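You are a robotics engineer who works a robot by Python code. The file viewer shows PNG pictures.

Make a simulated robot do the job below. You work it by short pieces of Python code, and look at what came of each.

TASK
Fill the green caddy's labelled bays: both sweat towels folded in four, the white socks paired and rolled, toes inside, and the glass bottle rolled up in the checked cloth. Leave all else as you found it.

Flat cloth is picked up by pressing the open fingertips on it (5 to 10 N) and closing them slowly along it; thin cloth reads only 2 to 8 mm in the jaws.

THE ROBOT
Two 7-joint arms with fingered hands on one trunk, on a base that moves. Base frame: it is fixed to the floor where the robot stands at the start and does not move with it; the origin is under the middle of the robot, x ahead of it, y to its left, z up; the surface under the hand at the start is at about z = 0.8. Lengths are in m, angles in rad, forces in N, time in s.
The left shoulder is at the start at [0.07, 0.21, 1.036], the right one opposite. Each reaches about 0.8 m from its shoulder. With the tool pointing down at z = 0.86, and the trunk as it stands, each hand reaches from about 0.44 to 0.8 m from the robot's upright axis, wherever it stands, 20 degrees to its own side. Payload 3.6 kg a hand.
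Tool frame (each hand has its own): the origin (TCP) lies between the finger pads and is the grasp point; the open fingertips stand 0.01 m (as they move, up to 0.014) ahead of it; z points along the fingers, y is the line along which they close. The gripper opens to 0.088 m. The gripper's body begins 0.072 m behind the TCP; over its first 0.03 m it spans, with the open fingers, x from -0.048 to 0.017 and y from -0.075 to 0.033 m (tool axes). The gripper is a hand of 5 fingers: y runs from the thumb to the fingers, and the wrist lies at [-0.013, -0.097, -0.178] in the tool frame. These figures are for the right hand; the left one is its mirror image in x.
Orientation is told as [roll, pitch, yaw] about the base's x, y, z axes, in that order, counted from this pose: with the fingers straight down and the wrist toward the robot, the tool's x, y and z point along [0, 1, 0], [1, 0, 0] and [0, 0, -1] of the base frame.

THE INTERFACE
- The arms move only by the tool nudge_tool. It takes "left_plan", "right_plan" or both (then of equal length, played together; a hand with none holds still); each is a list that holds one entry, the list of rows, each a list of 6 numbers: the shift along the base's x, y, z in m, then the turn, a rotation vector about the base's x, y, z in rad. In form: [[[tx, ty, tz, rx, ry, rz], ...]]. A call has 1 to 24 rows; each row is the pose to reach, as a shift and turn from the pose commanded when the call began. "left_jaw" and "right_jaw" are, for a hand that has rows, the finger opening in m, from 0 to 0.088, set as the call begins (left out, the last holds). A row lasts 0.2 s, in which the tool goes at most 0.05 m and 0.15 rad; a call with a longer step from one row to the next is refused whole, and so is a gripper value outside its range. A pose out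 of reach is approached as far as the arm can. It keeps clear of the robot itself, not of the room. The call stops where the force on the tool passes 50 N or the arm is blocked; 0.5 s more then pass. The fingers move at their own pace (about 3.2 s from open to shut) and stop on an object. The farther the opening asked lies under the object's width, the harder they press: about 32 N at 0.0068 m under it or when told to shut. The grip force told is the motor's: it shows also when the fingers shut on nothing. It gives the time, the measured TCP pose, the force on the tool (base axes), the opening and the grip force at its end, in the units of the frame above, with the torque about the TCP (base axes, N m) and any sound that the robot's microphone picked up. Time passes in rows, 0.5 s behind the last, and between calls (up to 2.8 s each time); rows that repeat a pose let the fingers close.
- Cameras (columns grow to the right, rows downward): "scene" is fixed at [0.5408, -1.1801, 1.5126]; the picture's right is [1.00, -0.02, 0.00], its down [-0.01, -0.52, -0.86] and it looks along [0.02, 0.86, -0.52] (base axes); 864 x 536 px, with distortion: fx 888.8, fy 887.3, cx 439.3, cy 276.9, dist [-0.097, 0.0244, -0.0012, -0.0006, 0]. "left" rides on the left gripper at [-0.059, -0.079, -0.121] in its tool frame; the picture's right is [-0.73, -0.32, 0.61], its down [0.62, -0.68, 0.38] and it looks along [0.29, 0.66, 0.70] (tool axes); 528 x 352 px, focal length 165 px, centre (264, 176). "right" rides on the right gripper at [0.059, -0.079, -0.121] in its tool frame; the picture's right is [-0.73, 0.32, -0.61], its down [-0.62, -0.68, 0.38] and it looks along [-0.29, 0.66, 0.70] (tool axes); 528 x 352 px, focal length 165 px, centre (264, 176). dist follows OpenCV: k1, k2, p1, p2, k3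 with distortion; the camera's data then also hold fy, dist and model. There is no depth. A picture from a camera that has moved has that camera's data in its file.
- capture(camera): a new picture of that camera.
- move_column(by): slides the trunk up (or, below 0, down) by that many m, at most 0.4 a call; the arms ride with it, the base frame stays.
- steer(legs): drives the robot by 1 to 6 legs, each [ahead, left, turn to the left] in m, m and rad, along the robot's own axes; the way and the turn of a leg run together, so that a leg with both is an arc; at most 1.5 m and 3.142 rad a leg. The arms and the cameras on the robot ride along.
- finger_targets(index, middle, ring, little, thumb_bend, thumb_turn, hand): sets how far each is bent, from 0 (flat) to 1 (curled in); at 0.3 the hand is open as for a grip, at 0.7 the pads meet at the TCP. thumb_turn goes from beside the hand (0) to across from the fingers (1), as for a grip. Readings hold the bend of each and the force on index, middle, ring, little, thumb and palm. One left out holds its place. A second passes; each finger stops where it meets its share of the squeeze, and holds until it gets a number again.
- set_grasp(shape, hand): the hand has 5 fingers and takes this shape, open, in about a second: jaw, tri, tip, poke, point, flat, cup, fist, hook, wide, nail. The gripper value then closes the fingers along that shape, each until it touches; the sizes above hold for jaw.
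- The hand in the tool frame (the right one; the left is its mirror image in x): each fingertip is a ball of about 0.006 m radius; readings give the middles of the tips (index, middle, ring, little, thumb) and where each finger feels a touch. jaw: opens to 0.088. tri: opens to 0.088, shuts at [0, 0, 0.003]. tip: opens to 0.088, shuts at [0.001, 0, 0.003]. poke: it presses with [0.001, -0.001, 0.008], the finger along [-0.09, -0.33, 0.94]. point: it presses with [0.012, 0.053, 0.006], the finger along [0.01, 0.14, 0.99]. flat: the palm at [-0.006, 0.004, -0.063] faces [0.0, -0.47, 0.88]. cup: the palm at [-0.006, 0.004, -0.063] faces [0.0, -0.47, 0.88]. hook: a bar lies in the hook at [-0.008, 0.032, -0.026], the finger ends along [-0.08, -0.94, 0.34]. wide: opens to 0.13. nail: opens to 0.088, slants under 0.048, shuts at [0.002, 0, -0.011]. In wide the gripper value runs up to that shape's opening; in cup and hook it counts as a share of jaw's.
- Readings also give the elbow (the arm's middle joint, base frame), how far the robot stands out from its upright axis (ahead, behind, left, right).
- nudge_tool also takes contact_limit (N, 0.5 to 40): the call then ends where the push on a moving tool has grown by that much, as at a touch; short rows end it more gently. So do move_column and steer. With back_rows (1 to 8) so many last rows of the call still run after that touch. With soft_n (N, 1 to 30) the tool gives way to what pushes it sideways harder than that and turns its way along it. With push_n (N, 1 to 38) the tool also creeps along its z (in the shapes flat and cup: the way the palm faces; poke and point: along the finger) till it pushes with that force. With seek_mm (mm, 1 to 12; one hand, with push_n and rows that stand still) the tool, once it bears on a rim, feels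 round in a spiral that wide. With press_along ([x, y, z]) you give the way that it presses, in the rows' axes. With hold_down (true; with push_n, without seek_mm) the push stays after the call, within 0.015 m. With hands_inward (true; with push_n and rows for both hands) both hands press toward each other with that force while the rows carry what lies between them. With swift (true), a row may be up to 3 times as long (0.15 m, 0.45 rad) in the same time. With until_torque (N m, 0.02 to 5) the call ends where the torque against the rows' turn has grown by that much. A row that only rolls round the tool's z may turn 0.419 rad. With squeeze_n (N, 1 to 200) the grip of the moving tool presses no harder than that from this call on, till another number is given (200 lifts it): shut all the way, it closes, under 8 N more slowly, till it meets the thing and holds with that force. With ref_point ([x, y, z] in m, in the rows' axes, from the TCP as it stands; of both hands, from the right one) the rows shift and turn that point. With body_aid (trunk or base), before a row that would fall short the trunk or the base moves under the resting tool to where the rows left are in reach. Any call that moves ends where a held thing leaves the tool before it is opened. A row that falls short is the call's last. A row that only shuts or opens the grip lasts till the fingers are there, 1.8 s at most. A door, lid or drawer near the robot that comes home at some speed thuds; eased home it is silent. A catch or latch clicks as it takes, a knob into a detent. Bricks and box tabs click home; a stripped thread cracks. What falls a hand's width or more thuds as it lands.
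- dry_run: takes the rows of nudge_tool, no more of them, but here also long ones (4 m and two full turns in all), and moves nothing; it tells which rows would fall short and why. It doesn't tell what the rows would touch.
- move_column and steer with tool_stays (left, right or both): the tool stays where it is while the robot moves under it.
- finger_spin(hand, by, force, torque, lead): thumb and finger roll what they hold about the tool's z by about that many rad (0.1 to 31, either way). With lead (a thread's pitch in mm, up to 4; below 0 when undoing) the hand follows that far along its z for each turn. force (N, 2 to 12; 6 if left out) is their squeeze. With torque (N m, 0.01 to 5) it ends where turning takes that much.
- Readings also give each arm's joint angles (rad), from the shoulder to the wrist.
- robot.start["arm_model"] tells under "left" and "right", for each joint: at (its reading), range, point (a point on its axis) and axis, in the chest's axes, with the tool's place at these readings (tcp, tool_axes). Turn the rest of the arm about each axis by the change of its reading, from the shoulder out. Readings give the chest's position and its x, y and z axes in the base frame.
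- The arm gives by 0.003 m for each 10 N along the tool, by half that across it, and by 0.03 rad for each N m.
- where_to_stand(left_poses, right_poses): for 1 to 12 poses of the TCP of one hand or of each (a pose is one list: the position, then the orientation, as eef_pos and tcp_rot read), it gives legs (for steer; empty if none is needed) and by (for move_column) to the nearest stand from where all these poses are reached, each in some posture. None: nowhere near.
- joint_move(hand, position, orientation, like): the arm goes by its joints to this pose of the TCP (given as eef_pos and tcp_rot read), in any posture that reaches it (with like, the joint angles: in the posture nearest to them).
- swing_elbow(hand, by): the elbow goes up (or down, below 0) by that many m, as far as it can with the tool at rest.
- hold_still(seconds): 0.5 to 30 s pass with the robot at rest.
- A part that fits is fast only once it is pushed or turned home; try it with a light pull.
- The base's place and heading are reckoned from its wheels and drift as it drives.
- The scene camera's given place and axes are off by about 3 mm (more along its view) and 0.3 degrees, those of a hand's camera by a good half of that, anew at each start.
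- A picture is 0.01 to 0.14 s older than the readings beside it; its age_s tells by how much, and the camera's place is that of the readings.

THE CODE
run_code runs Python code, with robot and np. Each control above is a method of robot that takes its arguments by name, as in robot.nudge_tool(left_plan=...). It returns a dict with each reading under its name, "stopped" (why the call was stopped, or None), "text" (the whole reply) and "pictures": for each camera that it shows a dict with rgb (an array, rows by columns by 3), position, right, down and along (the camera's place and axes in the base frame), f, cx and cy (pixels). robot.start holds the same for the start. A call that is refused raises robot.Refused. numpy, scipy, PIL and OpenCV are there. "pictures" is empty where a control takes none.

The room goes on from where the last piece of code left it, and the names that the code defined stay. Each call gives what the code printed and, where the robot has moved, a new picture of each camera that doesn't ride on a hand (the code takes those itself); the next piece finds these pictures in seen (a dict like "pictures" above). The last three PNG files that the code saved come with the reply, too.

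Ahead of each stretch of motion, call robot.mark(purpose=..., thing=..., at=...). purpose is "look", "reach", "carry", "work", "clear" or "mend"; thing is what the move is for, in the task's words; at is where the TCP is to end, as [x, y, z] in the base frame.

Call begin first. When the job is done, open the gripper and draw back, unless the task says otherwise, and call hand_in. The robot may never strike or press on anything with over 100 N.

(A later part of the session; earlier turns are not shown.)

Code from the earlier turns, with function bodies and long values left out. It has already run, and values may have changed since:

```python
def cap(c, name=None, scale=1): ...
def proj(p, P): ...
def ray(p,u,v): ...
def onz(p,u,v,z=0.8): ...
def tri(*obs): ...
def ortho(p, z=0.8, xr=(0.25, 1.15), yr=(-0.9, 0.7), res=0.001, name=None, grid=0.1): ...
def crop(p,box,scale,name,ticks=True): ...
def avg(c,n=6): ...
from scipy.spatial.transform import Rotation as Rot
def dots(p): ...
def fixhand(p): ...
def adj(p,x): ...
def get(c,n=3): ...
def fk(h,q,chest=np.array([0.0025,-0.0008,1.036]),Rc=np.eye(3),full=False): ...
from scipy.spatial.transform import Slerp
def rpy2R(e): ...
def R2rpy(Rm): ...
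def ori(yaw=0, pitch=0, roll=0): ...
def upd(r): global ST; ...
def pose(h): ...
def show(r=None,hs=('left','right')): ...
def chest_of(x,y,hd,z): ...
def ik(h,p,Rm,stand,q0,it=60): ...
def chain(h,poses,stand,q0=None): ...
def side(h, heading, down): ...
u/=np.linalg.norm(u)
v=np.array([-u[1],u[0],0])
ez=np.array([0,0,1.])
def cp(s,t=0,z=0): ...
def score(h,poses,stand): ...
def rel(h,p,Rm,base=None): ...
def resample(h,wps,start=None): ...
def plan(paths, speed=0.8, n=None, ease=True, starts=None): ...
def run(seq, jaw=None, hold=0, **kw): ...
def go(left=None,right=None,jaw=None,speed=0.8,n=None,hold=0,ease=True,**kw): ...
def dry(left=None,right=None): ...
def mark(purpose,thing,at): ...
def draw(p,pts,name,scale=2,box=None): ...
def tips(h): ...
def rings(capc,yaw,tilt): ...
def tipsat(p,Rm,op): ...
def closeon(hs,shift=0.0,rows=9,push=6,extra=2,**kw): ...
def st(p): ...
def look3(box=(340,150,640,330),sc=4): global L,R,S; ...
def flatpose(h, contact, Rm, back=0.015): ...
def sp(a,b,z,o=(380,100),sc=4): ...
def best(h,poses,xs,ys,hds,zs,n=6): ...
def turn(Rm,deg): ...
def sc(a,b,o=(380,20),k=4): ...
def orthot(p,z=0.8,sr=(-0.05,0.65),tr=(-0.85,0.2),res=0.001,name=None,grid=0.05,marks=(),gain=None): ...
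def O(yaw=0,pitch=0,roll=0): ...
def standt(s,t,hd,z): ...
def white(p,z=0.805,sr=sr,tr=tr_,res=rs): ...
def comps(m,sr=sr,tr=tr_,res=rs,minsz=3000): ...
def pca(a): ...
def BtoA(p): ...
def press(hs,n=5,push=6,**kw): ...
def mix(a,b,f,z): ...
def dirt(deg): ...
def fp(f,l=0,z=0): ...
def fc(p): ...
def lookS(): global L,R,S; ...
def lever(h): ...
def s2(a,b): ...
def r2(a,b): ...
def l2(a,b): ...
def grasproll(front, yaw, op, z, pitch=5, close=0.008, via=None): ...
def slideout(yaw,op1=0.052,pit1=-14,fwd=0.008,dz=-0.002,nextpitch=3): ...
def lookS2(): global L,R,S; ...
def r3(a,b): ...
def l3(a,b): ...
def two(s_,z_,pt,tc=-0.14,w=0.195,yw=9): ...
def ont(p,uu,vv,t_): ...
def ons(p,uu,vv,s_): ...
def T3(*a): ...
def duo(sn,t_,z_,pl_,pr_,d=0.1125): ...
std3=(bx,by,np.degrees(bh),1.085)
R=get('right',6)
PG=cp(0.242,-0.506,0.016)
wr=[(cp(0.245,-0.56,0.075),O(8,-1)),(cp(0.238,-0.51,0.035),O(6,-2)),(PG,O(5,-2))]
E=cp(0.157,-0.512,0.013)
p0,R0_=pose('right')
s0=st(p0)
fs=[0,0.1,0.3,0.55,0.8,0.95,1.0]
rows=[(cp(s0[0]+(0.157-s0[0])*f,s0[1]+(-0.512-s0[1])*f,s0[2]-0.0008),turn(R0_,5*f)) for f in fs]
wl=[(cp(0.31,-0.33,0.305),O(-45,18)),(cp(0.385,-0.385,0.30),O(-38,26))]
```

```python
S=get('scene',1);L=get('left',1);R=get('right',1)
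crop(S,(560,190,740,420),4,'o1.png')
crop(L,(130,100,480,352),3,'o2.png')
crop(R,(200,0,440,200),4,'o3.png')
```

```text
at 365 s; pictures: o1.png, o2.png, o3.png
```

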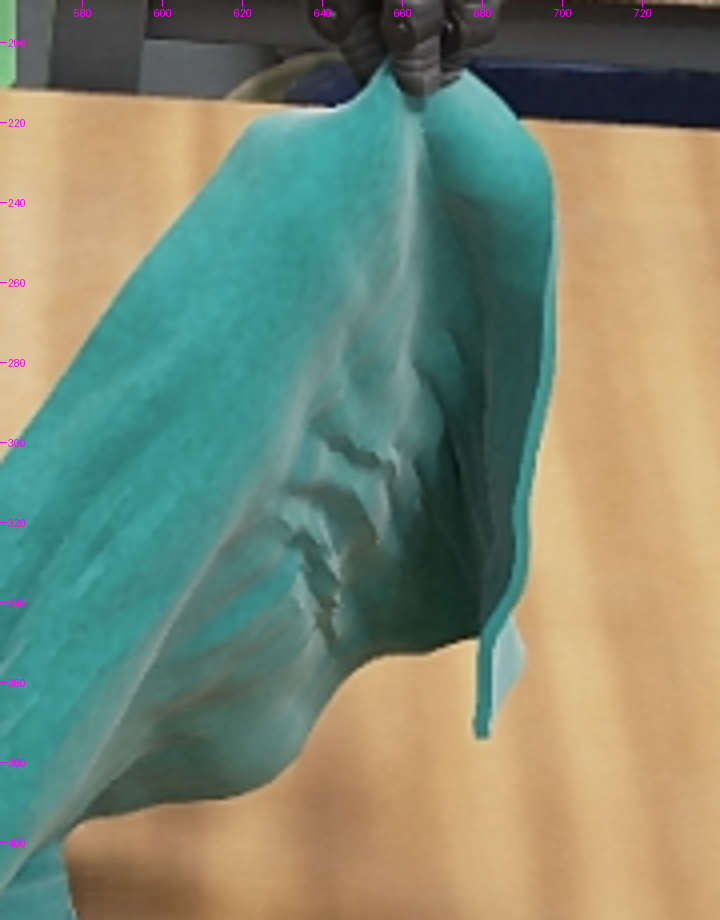

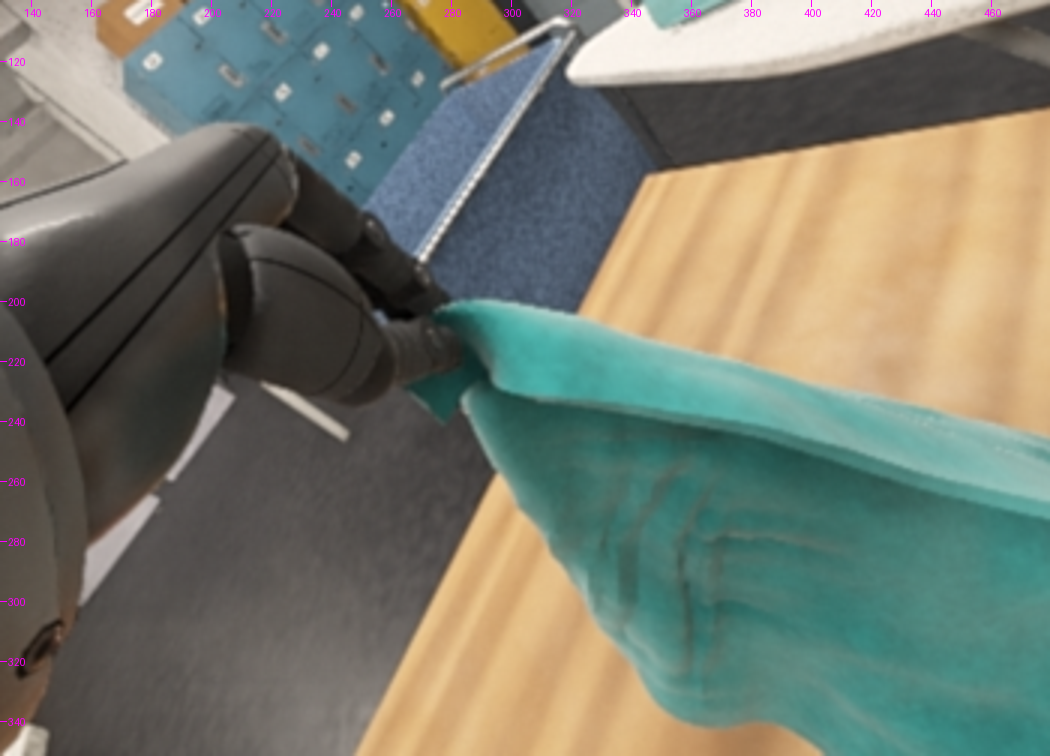

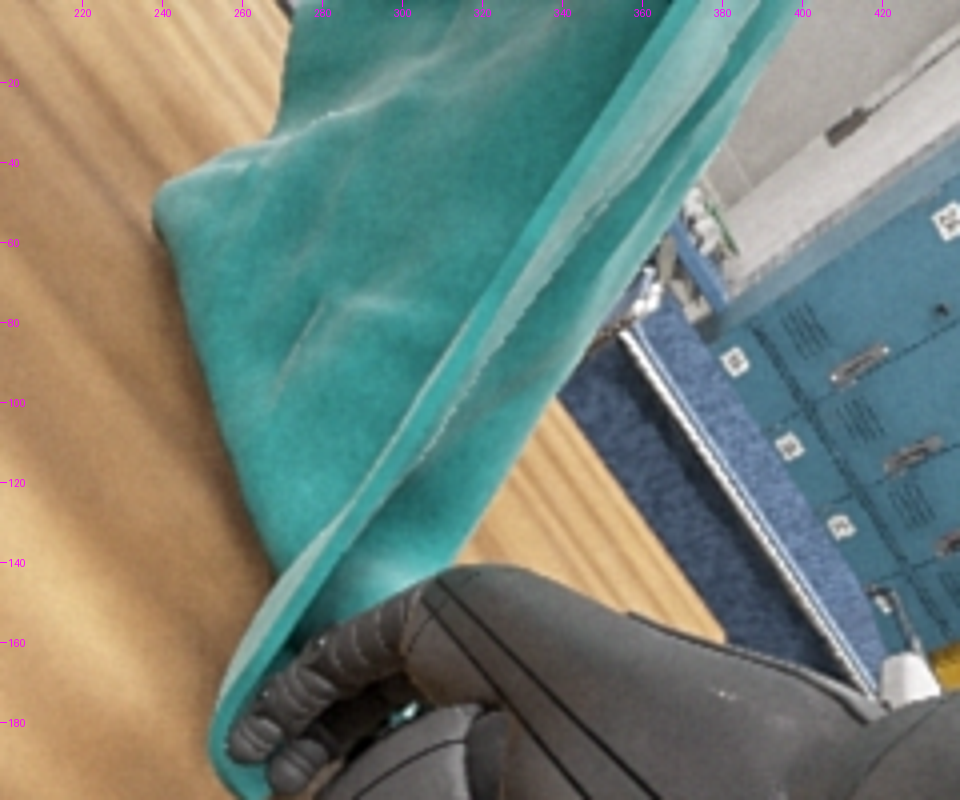

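```python
for t_ in (-0.42,-0.44,-0.46,-0.48): print(ont(S,680,374,t_).round(3), ont(S,696,240,t_).round(3))
def side(psi,el):
    # tool z toward table direction 90+psi, dipped by el; closing axis horizontal along psi
    y=dirt(psi); z=dirt(90+psi)*np.cos(np.radians(el))-ez*np.sin(np.radians(el))
    return np.column_stack([np.cross(y,z),y,z])
print(np.round(side(0,90)-O(0),3))
for psi in (-25,-15,0,10):
    print(psi,[(el,score('right',[(cp(0.405,-0.44,0.13),side(psi,el)),(cp(0.38,-0.56,0.14),side(psi,el))],std3).round(2).tolist()) for el in (0,15,30,45)])
```

```text
[ 0.426 -0.42   0.101] [ 0.418 -0.42   0.273]
[ 0.422 -0.44   0.116] [ 0.414 -0.44   0.283]
[ 0.418 -0.46   0.131] [ 0.41  -0.46   0.294]
[ 0.414 -0.48   0.146] [ 0.406 -0.48   0.305]
[[-0.  0.  0.]
 [ 0.  0.  0.]
 [ 0.  0.  0.]]
-25 [(0, [0.74, 1.03]), (15, [0.8, 1.1]), (30, [0.79, 0.91]), (45, [0.59, 0.66])]
-15 [(0, [0.73, 0.8]), (15, [0.82, 0.93]), (30, [0.85, 0.91]), (45, [0.71, 0.72])]
0 [(0, [0.28, 0.38]), (15, [0.45, 0.47]), (30, [0.54, 0.54]), (45, [0.57, 0.56])]
10 [(0, [-0.25, -0.15]), (15, [-0.13, -0.11]), (30, [0.02, 0.28]), (45, [0.25, 0.37])]
at 365 s; pictures: none, as the robot has not moved
```

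```python
p0,R0_=pose('right')
Rs=side(-8,15)
Rmid=Slerp([0,1],Rot.from_matrix([R0_,Rs]))(0.5).as_matrix()
wr=[(p0+ez*0.025-v*0.012,R0_),(cp(0.25,-0.61,0.10),Rmid),(cp(0.40,-0.565,0.14),Rs)]
dry(right=wr)
mark('reach','teal sweat towel',cp(0.425,-0.42,0.12))
r=go(right=wr,jaw={'right':0.055},speed=0.8)
show(hs=('left','right'))
look3((480,170,800,536),2.5)
```

```text
every row is in reach
t 369.3 stopped: None base [0.0953, -0.2565, -0.165] chest z 1.084
  left [0.7985, -0.3664, 1.1] [  0.2 -26.1 -47.4] F [-0.9, 0.0, -0.7] open 0.0 grip 19.8 ff [0.0, 0.1, 0.1, 0.0, 0.0, 0.0] q [1.672, 0.351, -1.267, 1.121, 1.368, -0.819, 0.141] elb [0.505, -0.031, 1.123]
  right [0.7851, -0.5456, 0.9389] [ 75.2   0.1 -17. ] F [1.3, 0.2, 0.4] open 0.0555 grip 0.1 ff [0.1, 0.1, 0.1, 0.1, 0.0, 0.0] q [1.15, 0.651, -1.087, 0.967, 2.384, -0.564, 0.143] elb [0.345, -0.679, 0.991]
at 369 s; pictures: scene, c1.png, c2.png, c3.png
```

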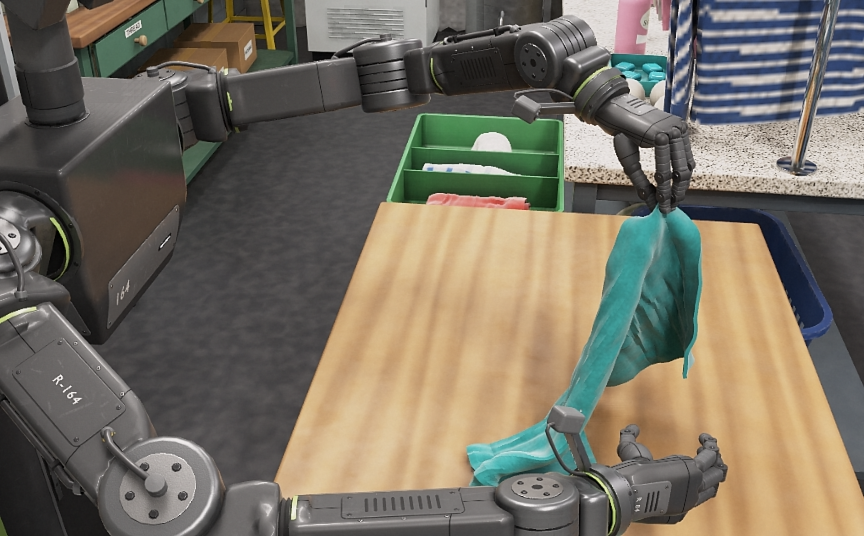

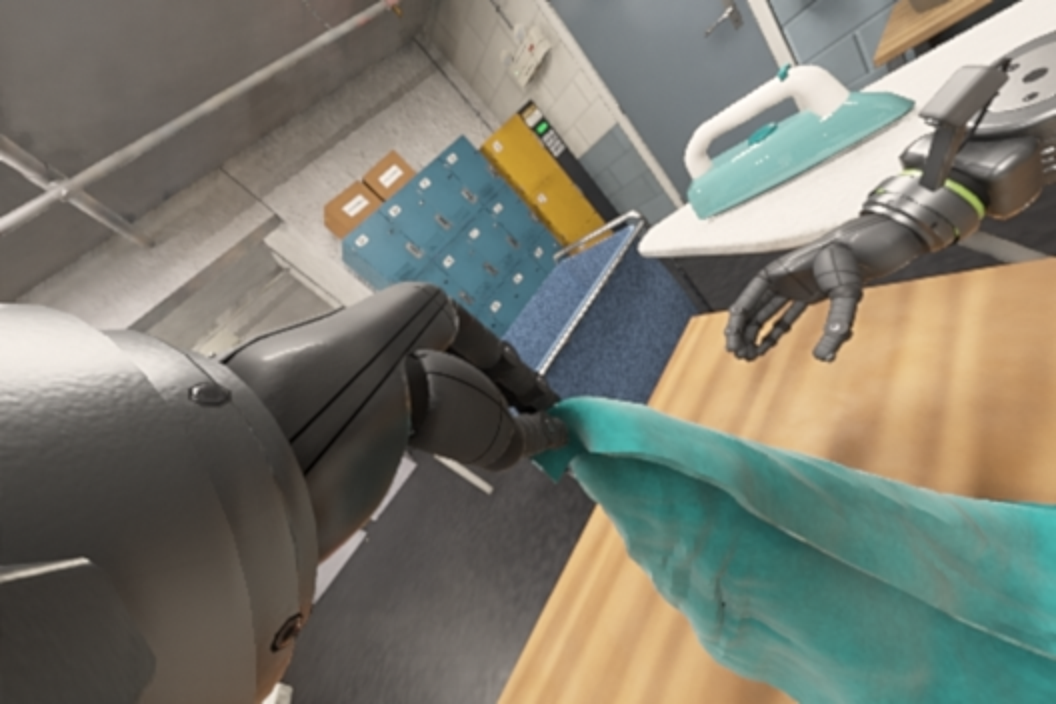

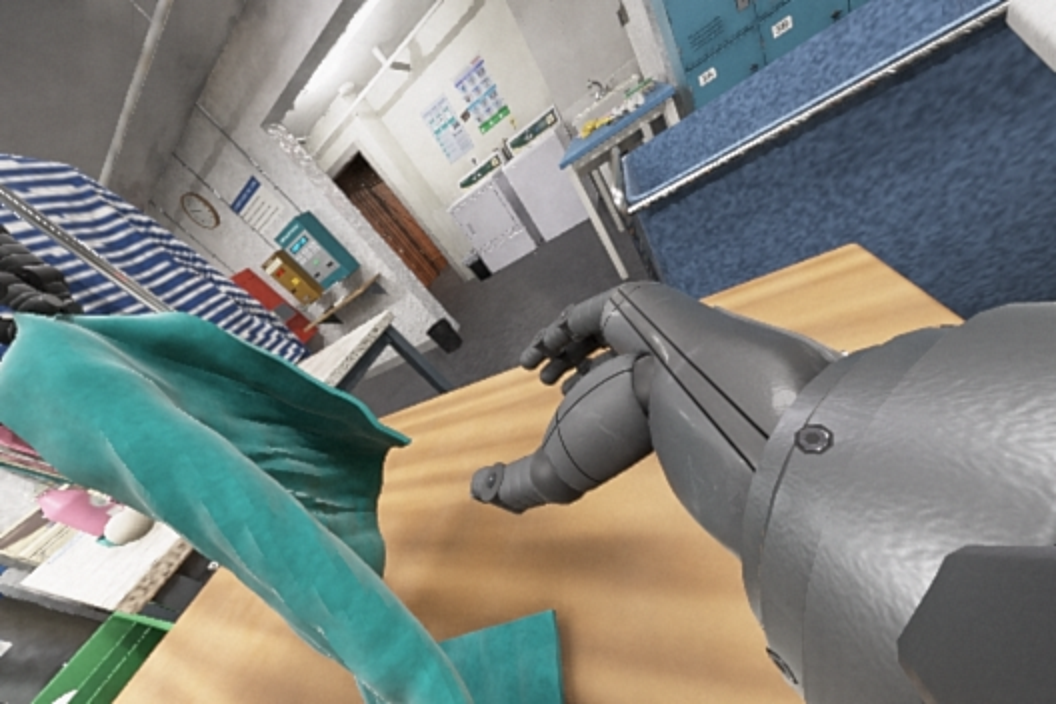

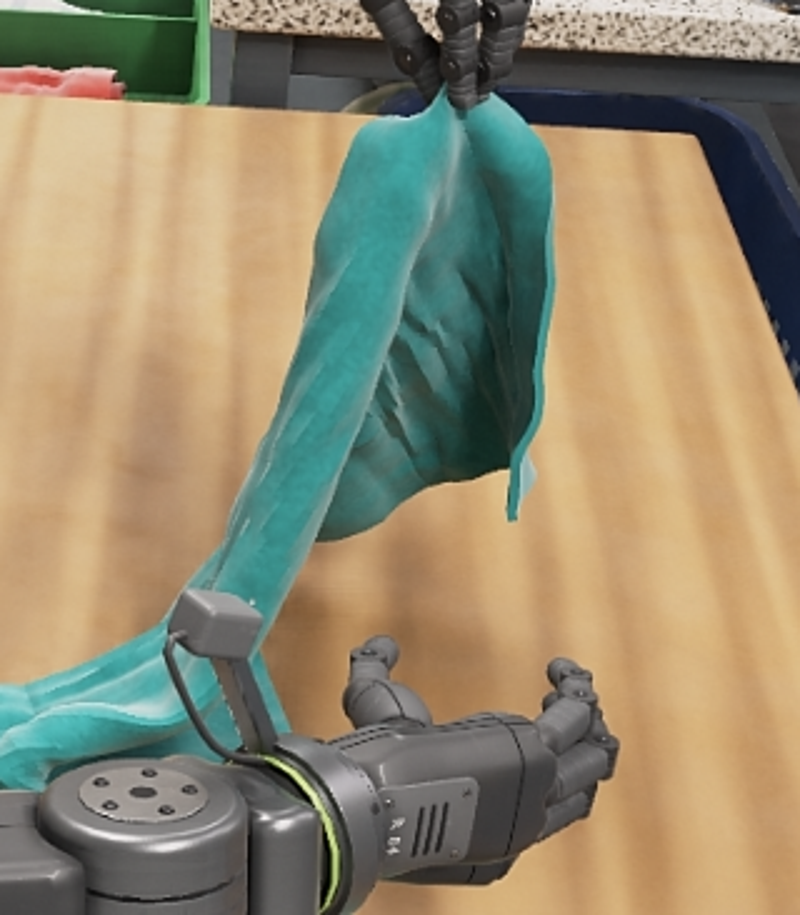

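```python
S=get('scene',3);R=get('right',3)
pts=tips('right')
print([np.round(proj(S,t),1) for t in pts])
draw(S,pts,'o1.png',7,(610,340,740,480))
crop(R,(80,145,230,305),6,'o2.png')
```

```text
[array([707.5, 432.4]), array([706.2, 446.6]), array([703.8, 460.3]), array([704.5, 477. ]), array([637.7, 425.4])]
at 369 s; pictures: o1.png, o2.png
```

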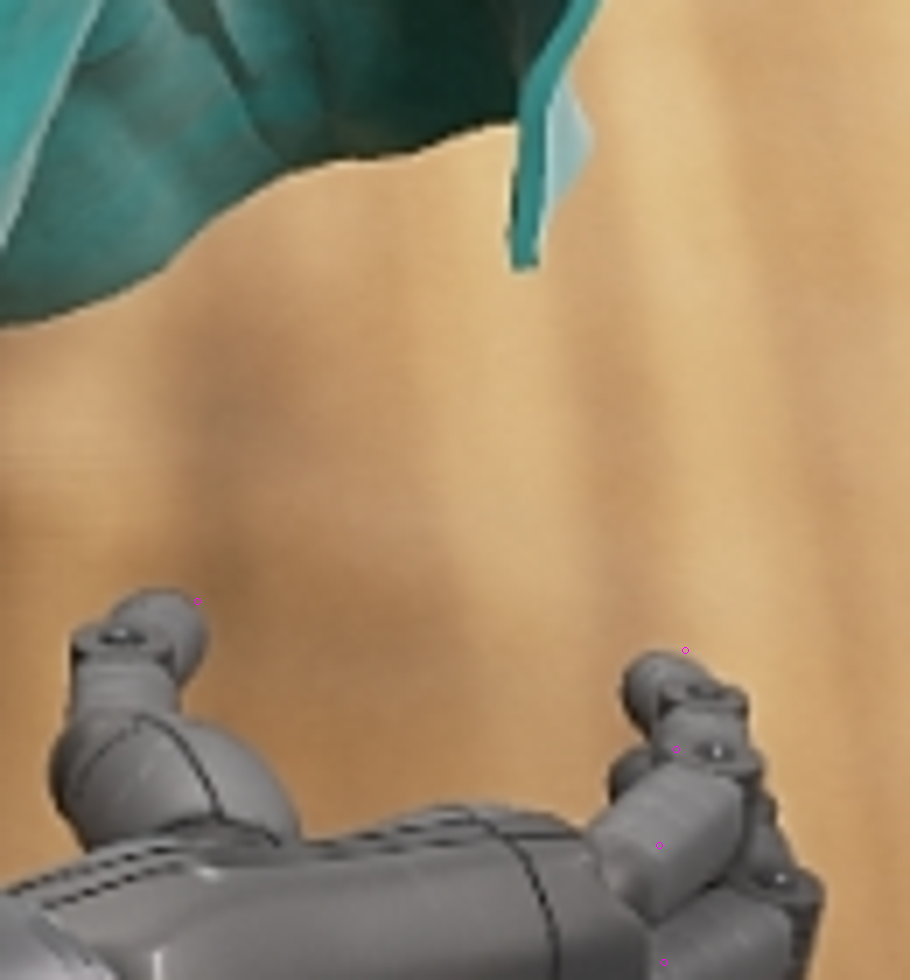

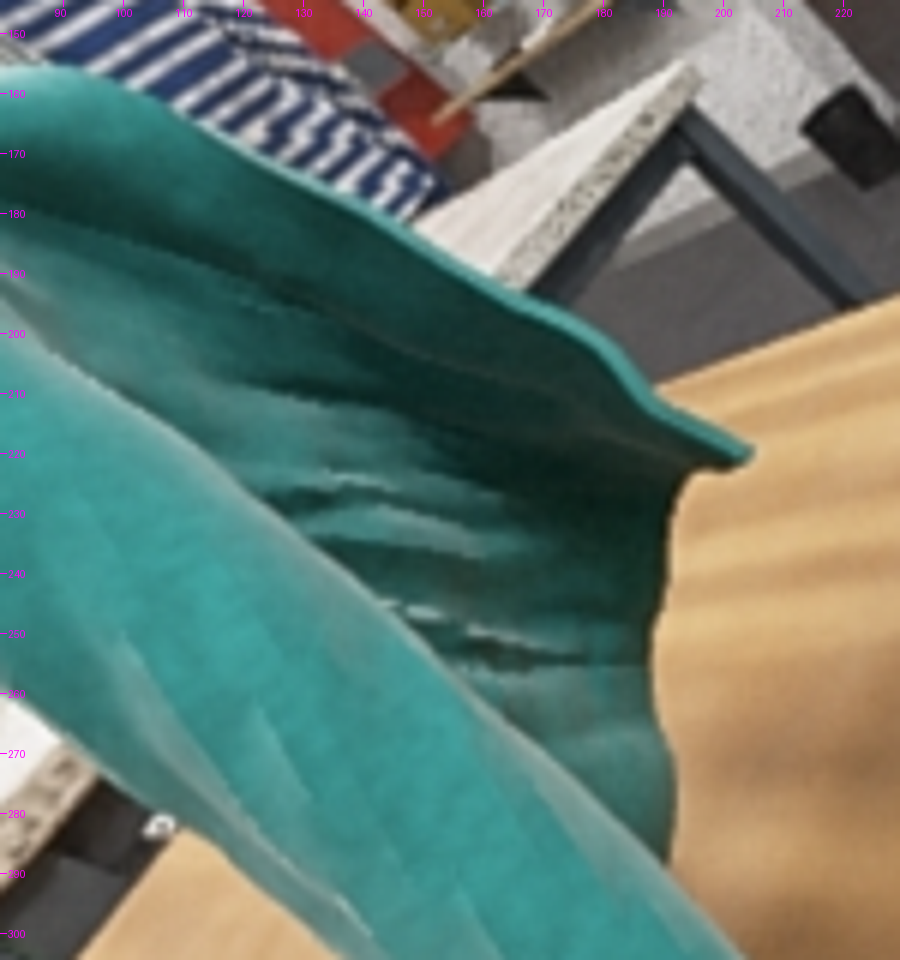

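```python
ox,oy=4,-4
print('F',T3((S,684.5+ox,378+oy),(R,204.5,220.5)))
print('kink',T3((S,686+ox,355+oy),(R,188,211)))
print('kink2',T3((S,695+ox,338+oy),(R,178,201)))
print('bottom',T3((S,694+ox,360+oy),(R,194,223)))
print('top',T3((S,700+ox,240+oy),(R,95,157)))
print(st(np.array(R['position'])))
```

```text
F (array([ 0.434, -0.429,  0.109]), array([0.0003, 0.0003]))
kink (array([ 0.431, -0.427,  0.139]), array([0.0006, 0.0006]))
kink2 (array([ 0.438, -0.418,  0.157]), array([0.0011, 0.0011]))
bottom (array([ 0.453, -0.368,  0.092]), array([0.0021, 0.0021]))
top (array([ 0.43 , -0.391,  0.263]), array([0.0009, 0.0009]))
[ 0.3081 -0.6551  0.2271]
at 369 s; pictures: none, as the robot has not moved
```

```python
GF=cp(0.436,-0.408,0.126)
Rs=side(-10,15)
wr=[(GF-Rs[:,2]*0.06,Rs),(GF,Rs)]
print(score('right',wr,std3)); dry(right=wr)
mark('reach','teal sweat towel',GF)
r=go(right=wr,jaw={'right':0.036},speed=0.55)
show(hs=('right',))
look3((600,280,760,440),6)
crop(R,(170,130,330,290),6,'c2.png')
```

```text
[0.5561 0.4   ]
every row is in reach
t 371.6 stopped: None base [0.0953, -0.2565, -0.165] chest z 1.0849
  right [0.8453, -0.3952, 0.9265] [ 74.8   0.1 -19. ] F [1.5, 0.0, 1.2] open 0.0363 grip 0.1 ff [0.0, 0.0, 0.1, 0.0, 0.1, 0.1] q [1.232, 0.288, -1.225, 0.775, 2.267, -0.323, 0.271] elb [0.407, -0.583, 0.994]
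at 372 s; pictures: scene, c1.png, c3.png, c2.png
```

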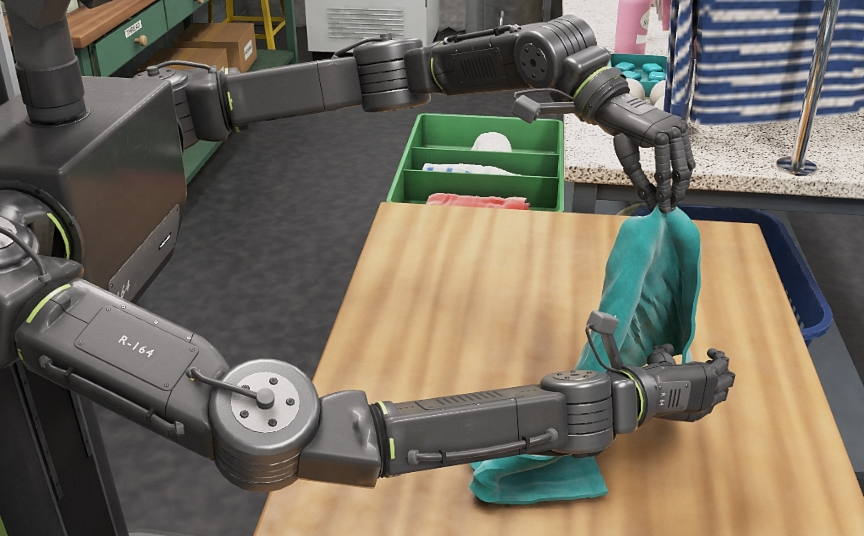

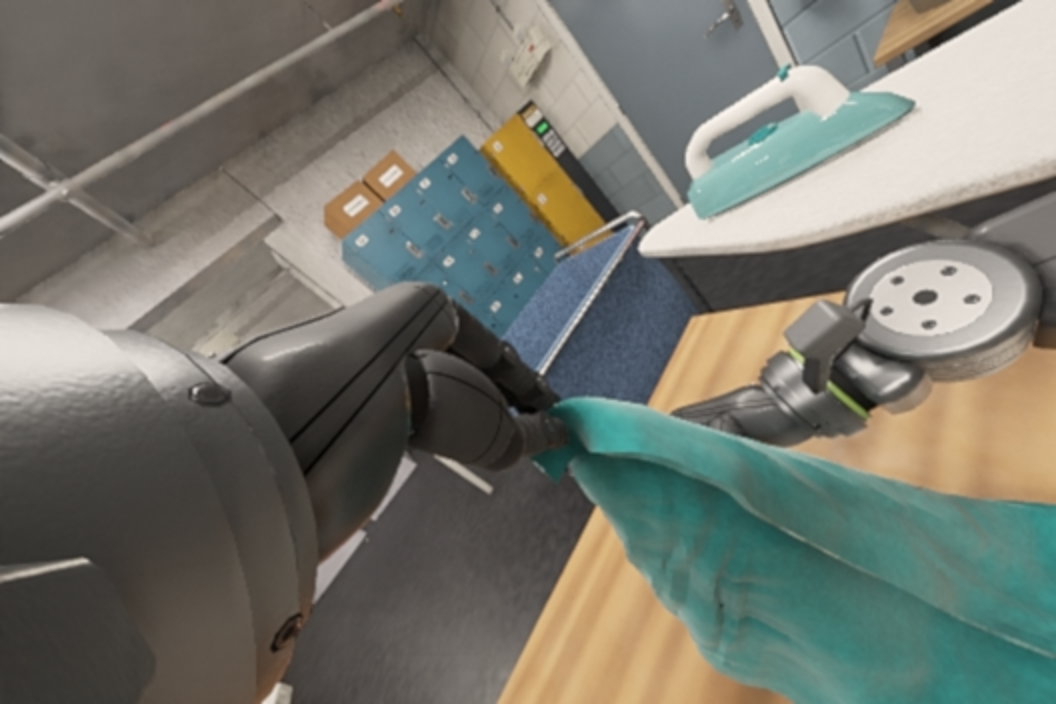

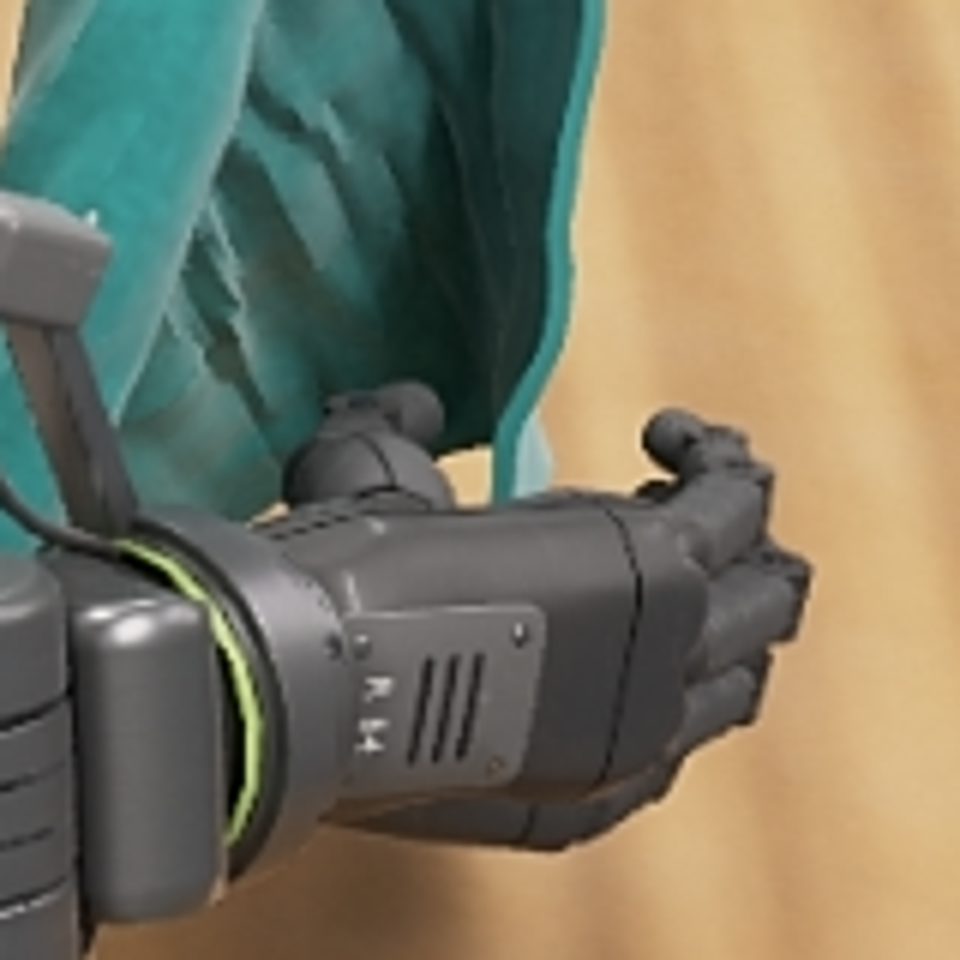

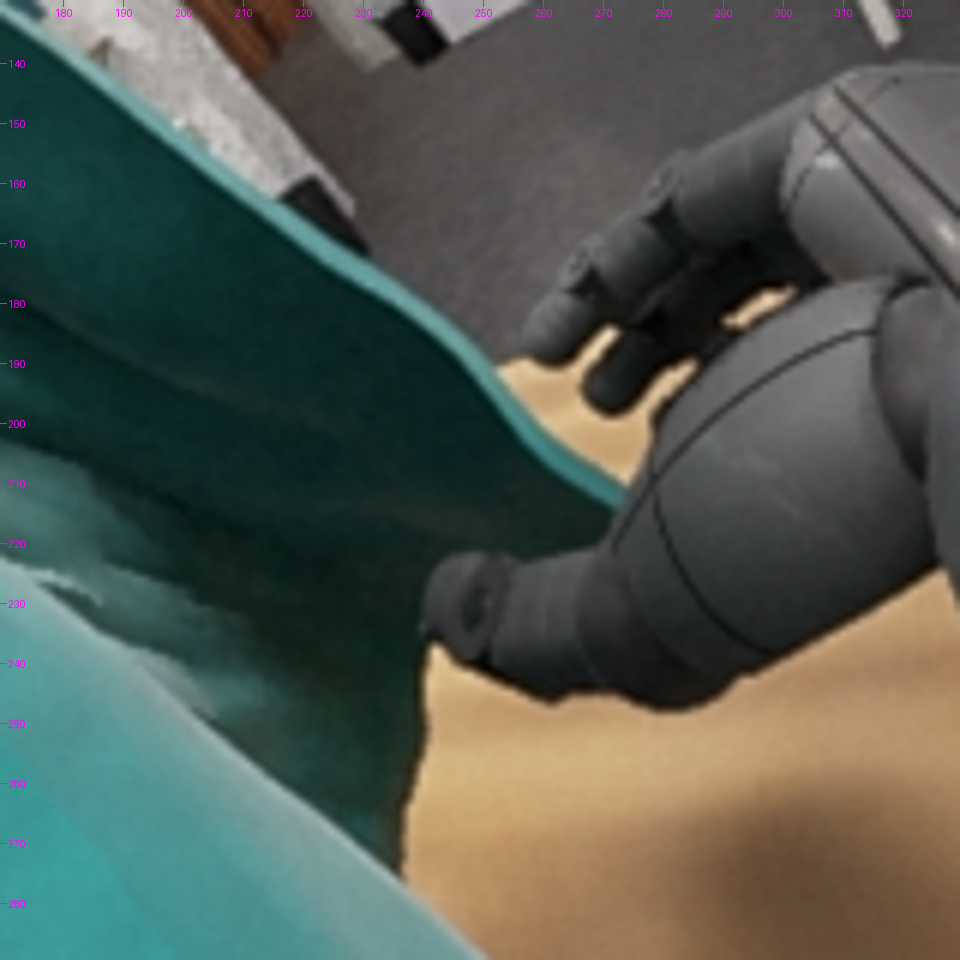

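```python
print(np.round(proj(R,cp(0.431,-0.427,0.139)),1),np.round(proj(R,cp(0.438,-0.418,0.157)),1), T3((S,684+ox,353+oy),(R,259,203)))
k=T3((S,684+ox,353+oy),(R,259,203))[0]
if k[1]<-0.419:
    G2=GF-u*0.003
    r=run({'right':[(GF-u*0.003*min(1,(i+1)/3),Rs) for i in range(8)]},{'right':0.0},squeeze_n=20)
    show(hs=('right',))
    look3((600,280,760,440),6)
    crop(R,(170,130,330,290),6,'c2.png')
```

```text
[267.5 197.6] [248.1 180. ] (array([ 0.431, -0.417,  0.135]), array([0.0011, 0.0011]))
at 372 s; pictures: none, as the robot has not moved
```

```python
print(T3((S,694+ox,337+oy),(R,241,181)))
G2=GF+Rs[:,2]*0.012-u*0.003
rows=[(GF+(G2-GF)*min(1,(i+1)/2),Rs) for i in range(8)]
print(score('right',[(G2,Rs)],std3))
r=run({'right':rows},{'right':0.0},squeeze_n=20)
show(hs=('right',))
look3((600,280,760,440),6)
crop(R,(170,130,330,290),6,'c2.png')
```

```text
(array([ 0.439, -0.412,  0.156]), array([0.0025, 0.0025]))
[0.3936]
t 373.8 stopped: None base [0.0953, -0.2565, -0.165] chest z 1.0849
  right [0.8452, -0.3849, 0.9232] [ 75.5  -0.2 -19. ] F [1.5, -0.4, 0.8] open 0.0 grip 20.3 ff [0.0, 0.1, 0.1, 0.1, 0.0, 0.1] q [1.216, 0.267, -1.208, 0.773, 2.265, -0.307, 0.255] elb [0.408, -0.577, 0.99]
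at 374 s; pictures: scene, c1.png, c3.png, c2.png
```

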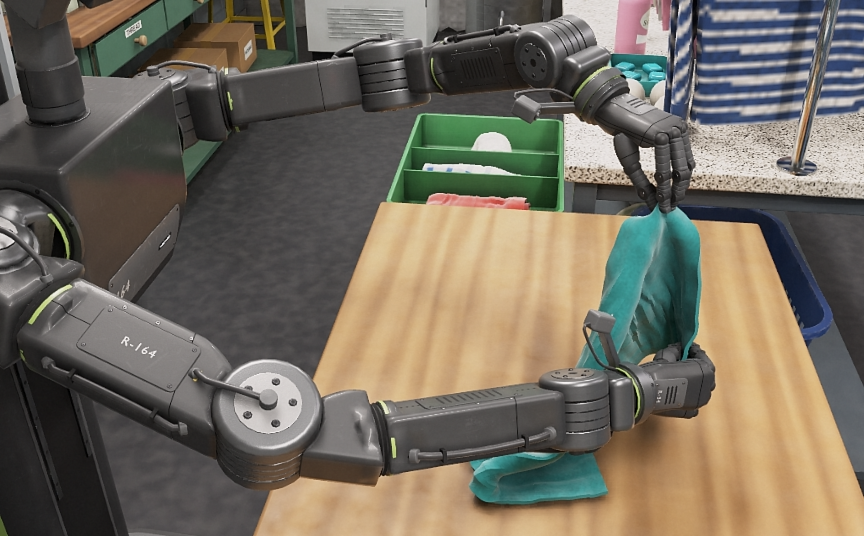

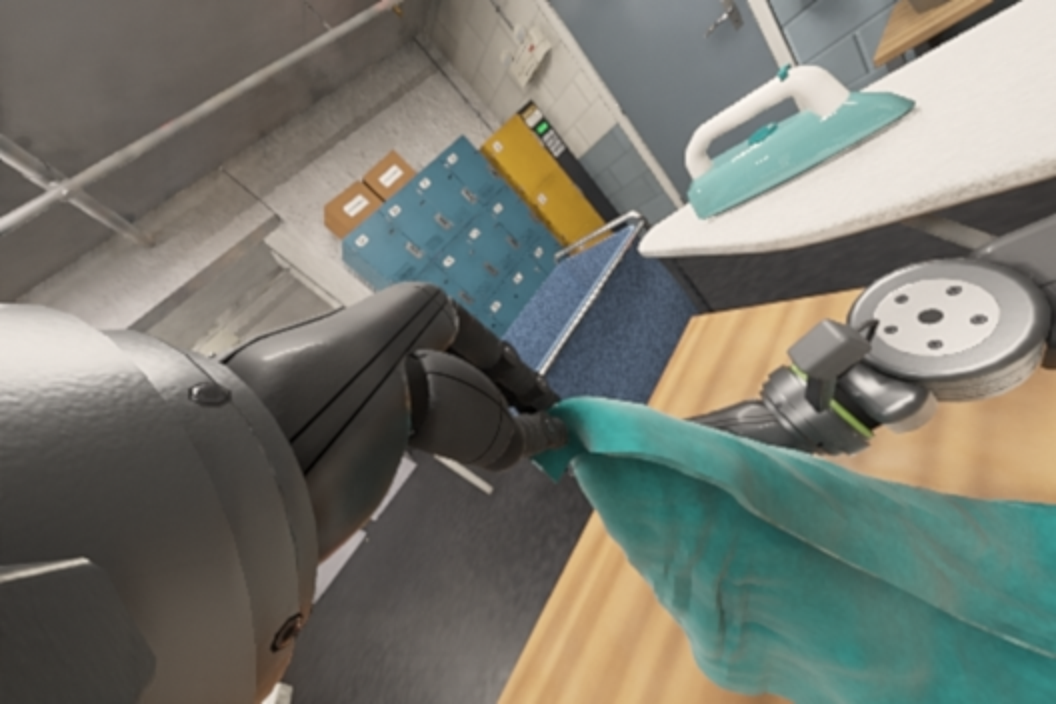

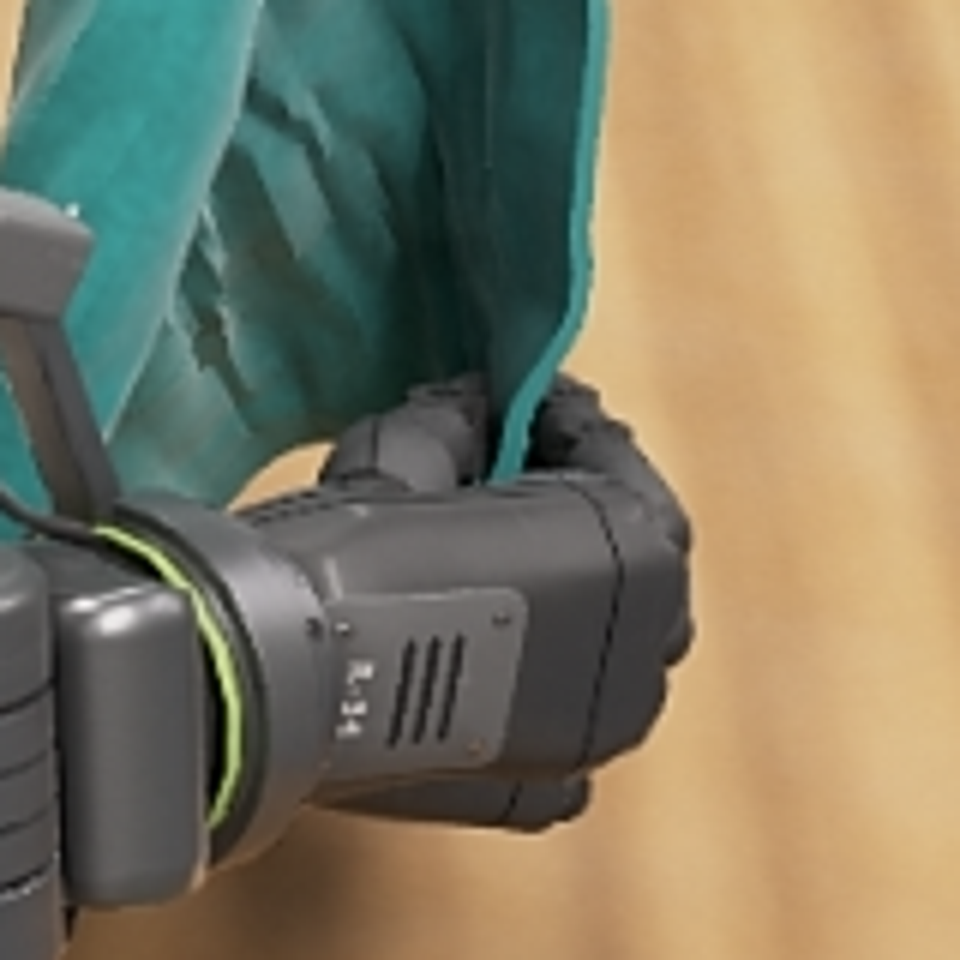

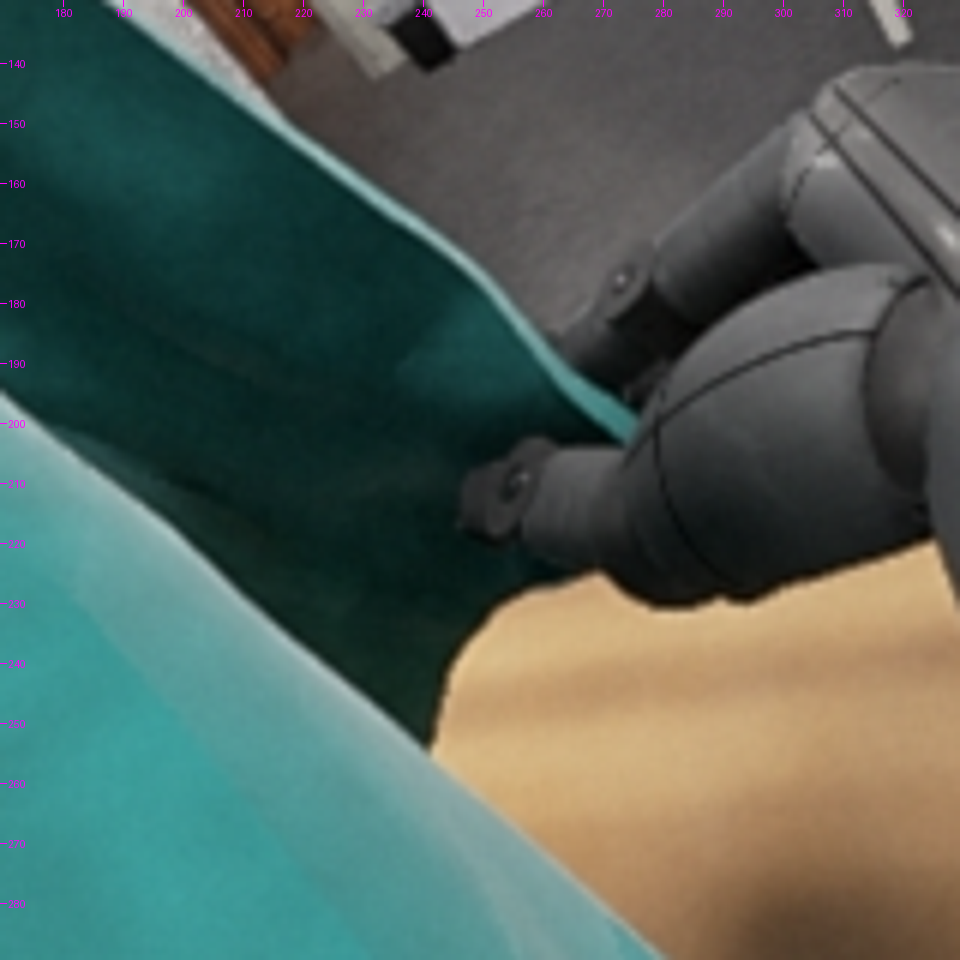

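```python
def wp(Rm,deg):   # world pitch about the table's t axis: fingers tilt forward
    return Rot.from_rotvec(-v*np.radians(deg)).as_matrix()@Rm
print(np.abs(wp(O(0),30)-O(0,30)).max())
for yw in (-90,-80,-70):
    print(yw,[(pt,score('left',[(cp(0.32,-0.275,0.47),wp(O(yw),pt)),(cp(0.09,-0.275,0.2),wp(O(yw),pt*0.4)),(cp(0.295,-0.275,0.03),wp(O(yw),pt*0.2))],std3).round(2).tolist()) for pt in (20,35,50,65)])
print(score('right',[(cp(0.32,-0.445,0.47),O(9,35)),(cp(0.09,-0.445,0.2),O(15,0)),(cp(0.295,-0.445,0.03),O(5,10))],std3))
```

```text
0.0002388778396498165
-90 [(20, [-1.51, 0.31, 0.23]), (35, [-0.1, 0.32, 0.28]), (50, [0.26, 0.25, 0.33]), (65, [0.48, 0.18, 0.38])]
-80 [(20, [-1.17, 0.33, 0.34]), (35, [0.13, 0.25, 0.39]), (50, [0.36, 0.18, 0.44]), (65, [0.59, 0.11, 0.49])]
-70 [(20, [-0.64, 0.26, 0.44]), (35, [0.23, 0.19, 0.49]), (50, [0.44, 0.12, 0.54]), (65, [0.68, 0.05, 0.59])]
[0.328  0.205  0.3199]
at 374 s; pictures: none, as the robot has not moved
```

```python
def mixR(a,b,f): return Slerp([0,1],Rot.from_matrix([a,b]))(f).as_matrix()
pl,Rl_=pose('left'); pr,Rr_=pose('right')
RlE=wp(O(-86),58); RrE=O(6,35)
cE=cp(0.325,-0.36,0.47); c0=(pl+pr)/2
d0=(pl-pr)/np.linalg.norm(pl-pr)
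wl=[];wr=[]
for f in (0.25,0.5,0.75,1.0):
    d=(1-f)*d0+f*v; 
    ang=np.arccos(d0@v); d=(np.sin((1-f)*ang)*d0+np.sin(f*ang)*v)/np.sin(ang)
    dist=0.184+(0.166-0.184)*min(1,f*2.5)
    c=c0+(cE-c0)*f
    wl.append((c+d*dist/2,mixR(Rl_,RlE,f))); wr.append((c-d*dist/2,mixR(Rr_,RrE,f)))
print(score('left',wl,std3),score('right',wr,std3))
o=dry(left=wl,right=wr)
```

```text
[0.5515 0.502  0.4563 0.4156] [0.8514 0.6529 0.4424 0.3059]
every row is in reach
at 374 s; pictures: scene
```

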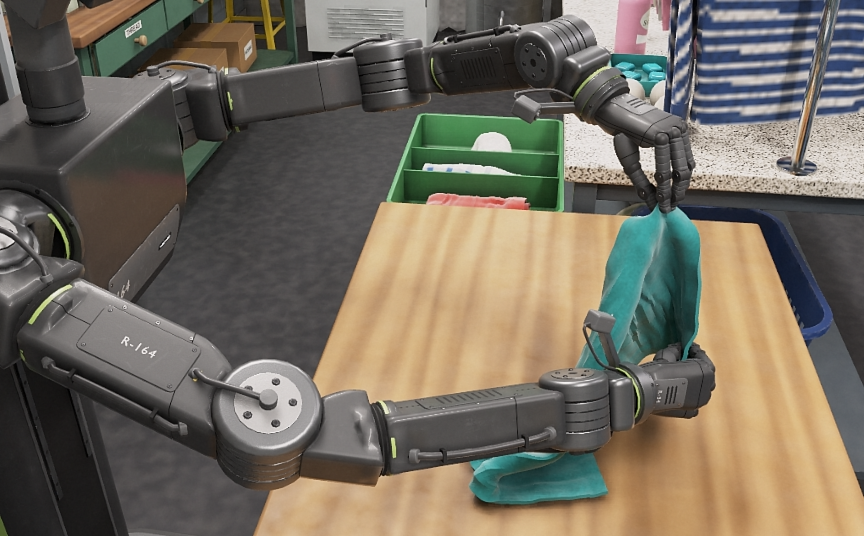

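```python
mark('work','teal sweat towel',cE)
r=go(left=wl,right=wr,speed=0.6)
show(hs=('left','right'))
look3((480,0,760,450),2)
```

```text
t 379.5 stopped: None base [0.0953, -0.2565, -0.165] chest z 1.0852
  left [0.7551, -0.2502, 1.2699] [ 58.   -3.4 -96.7] F [-1.5, -1.3, -1.3] open 0.0 grip 19.9 ff [0.1, 0.0, 0.0, 0.0, 0.0, 0.0] q [1.913, 0.585, -1.138, 1.299, 1.583, -1.066, -1.047] elb [0.472, 0.043, 1.188]
  right [0.7298, -0.413, 1.2695] [ -0.2 -35.   -2.9] F [1.0, 1.1, -0.5] open 0.0 grip 20.0 ff [0.0, 0.0, 0.0, 0.0, 0.0, 0.1] q [2.19, 0.412, -1.588, 1.377, 1.079, -1.121, 1.014] elb [0.352, -0.61, 1.255]
at 380 s; pictures: scene, c1.png, c2.png, c3.png
```

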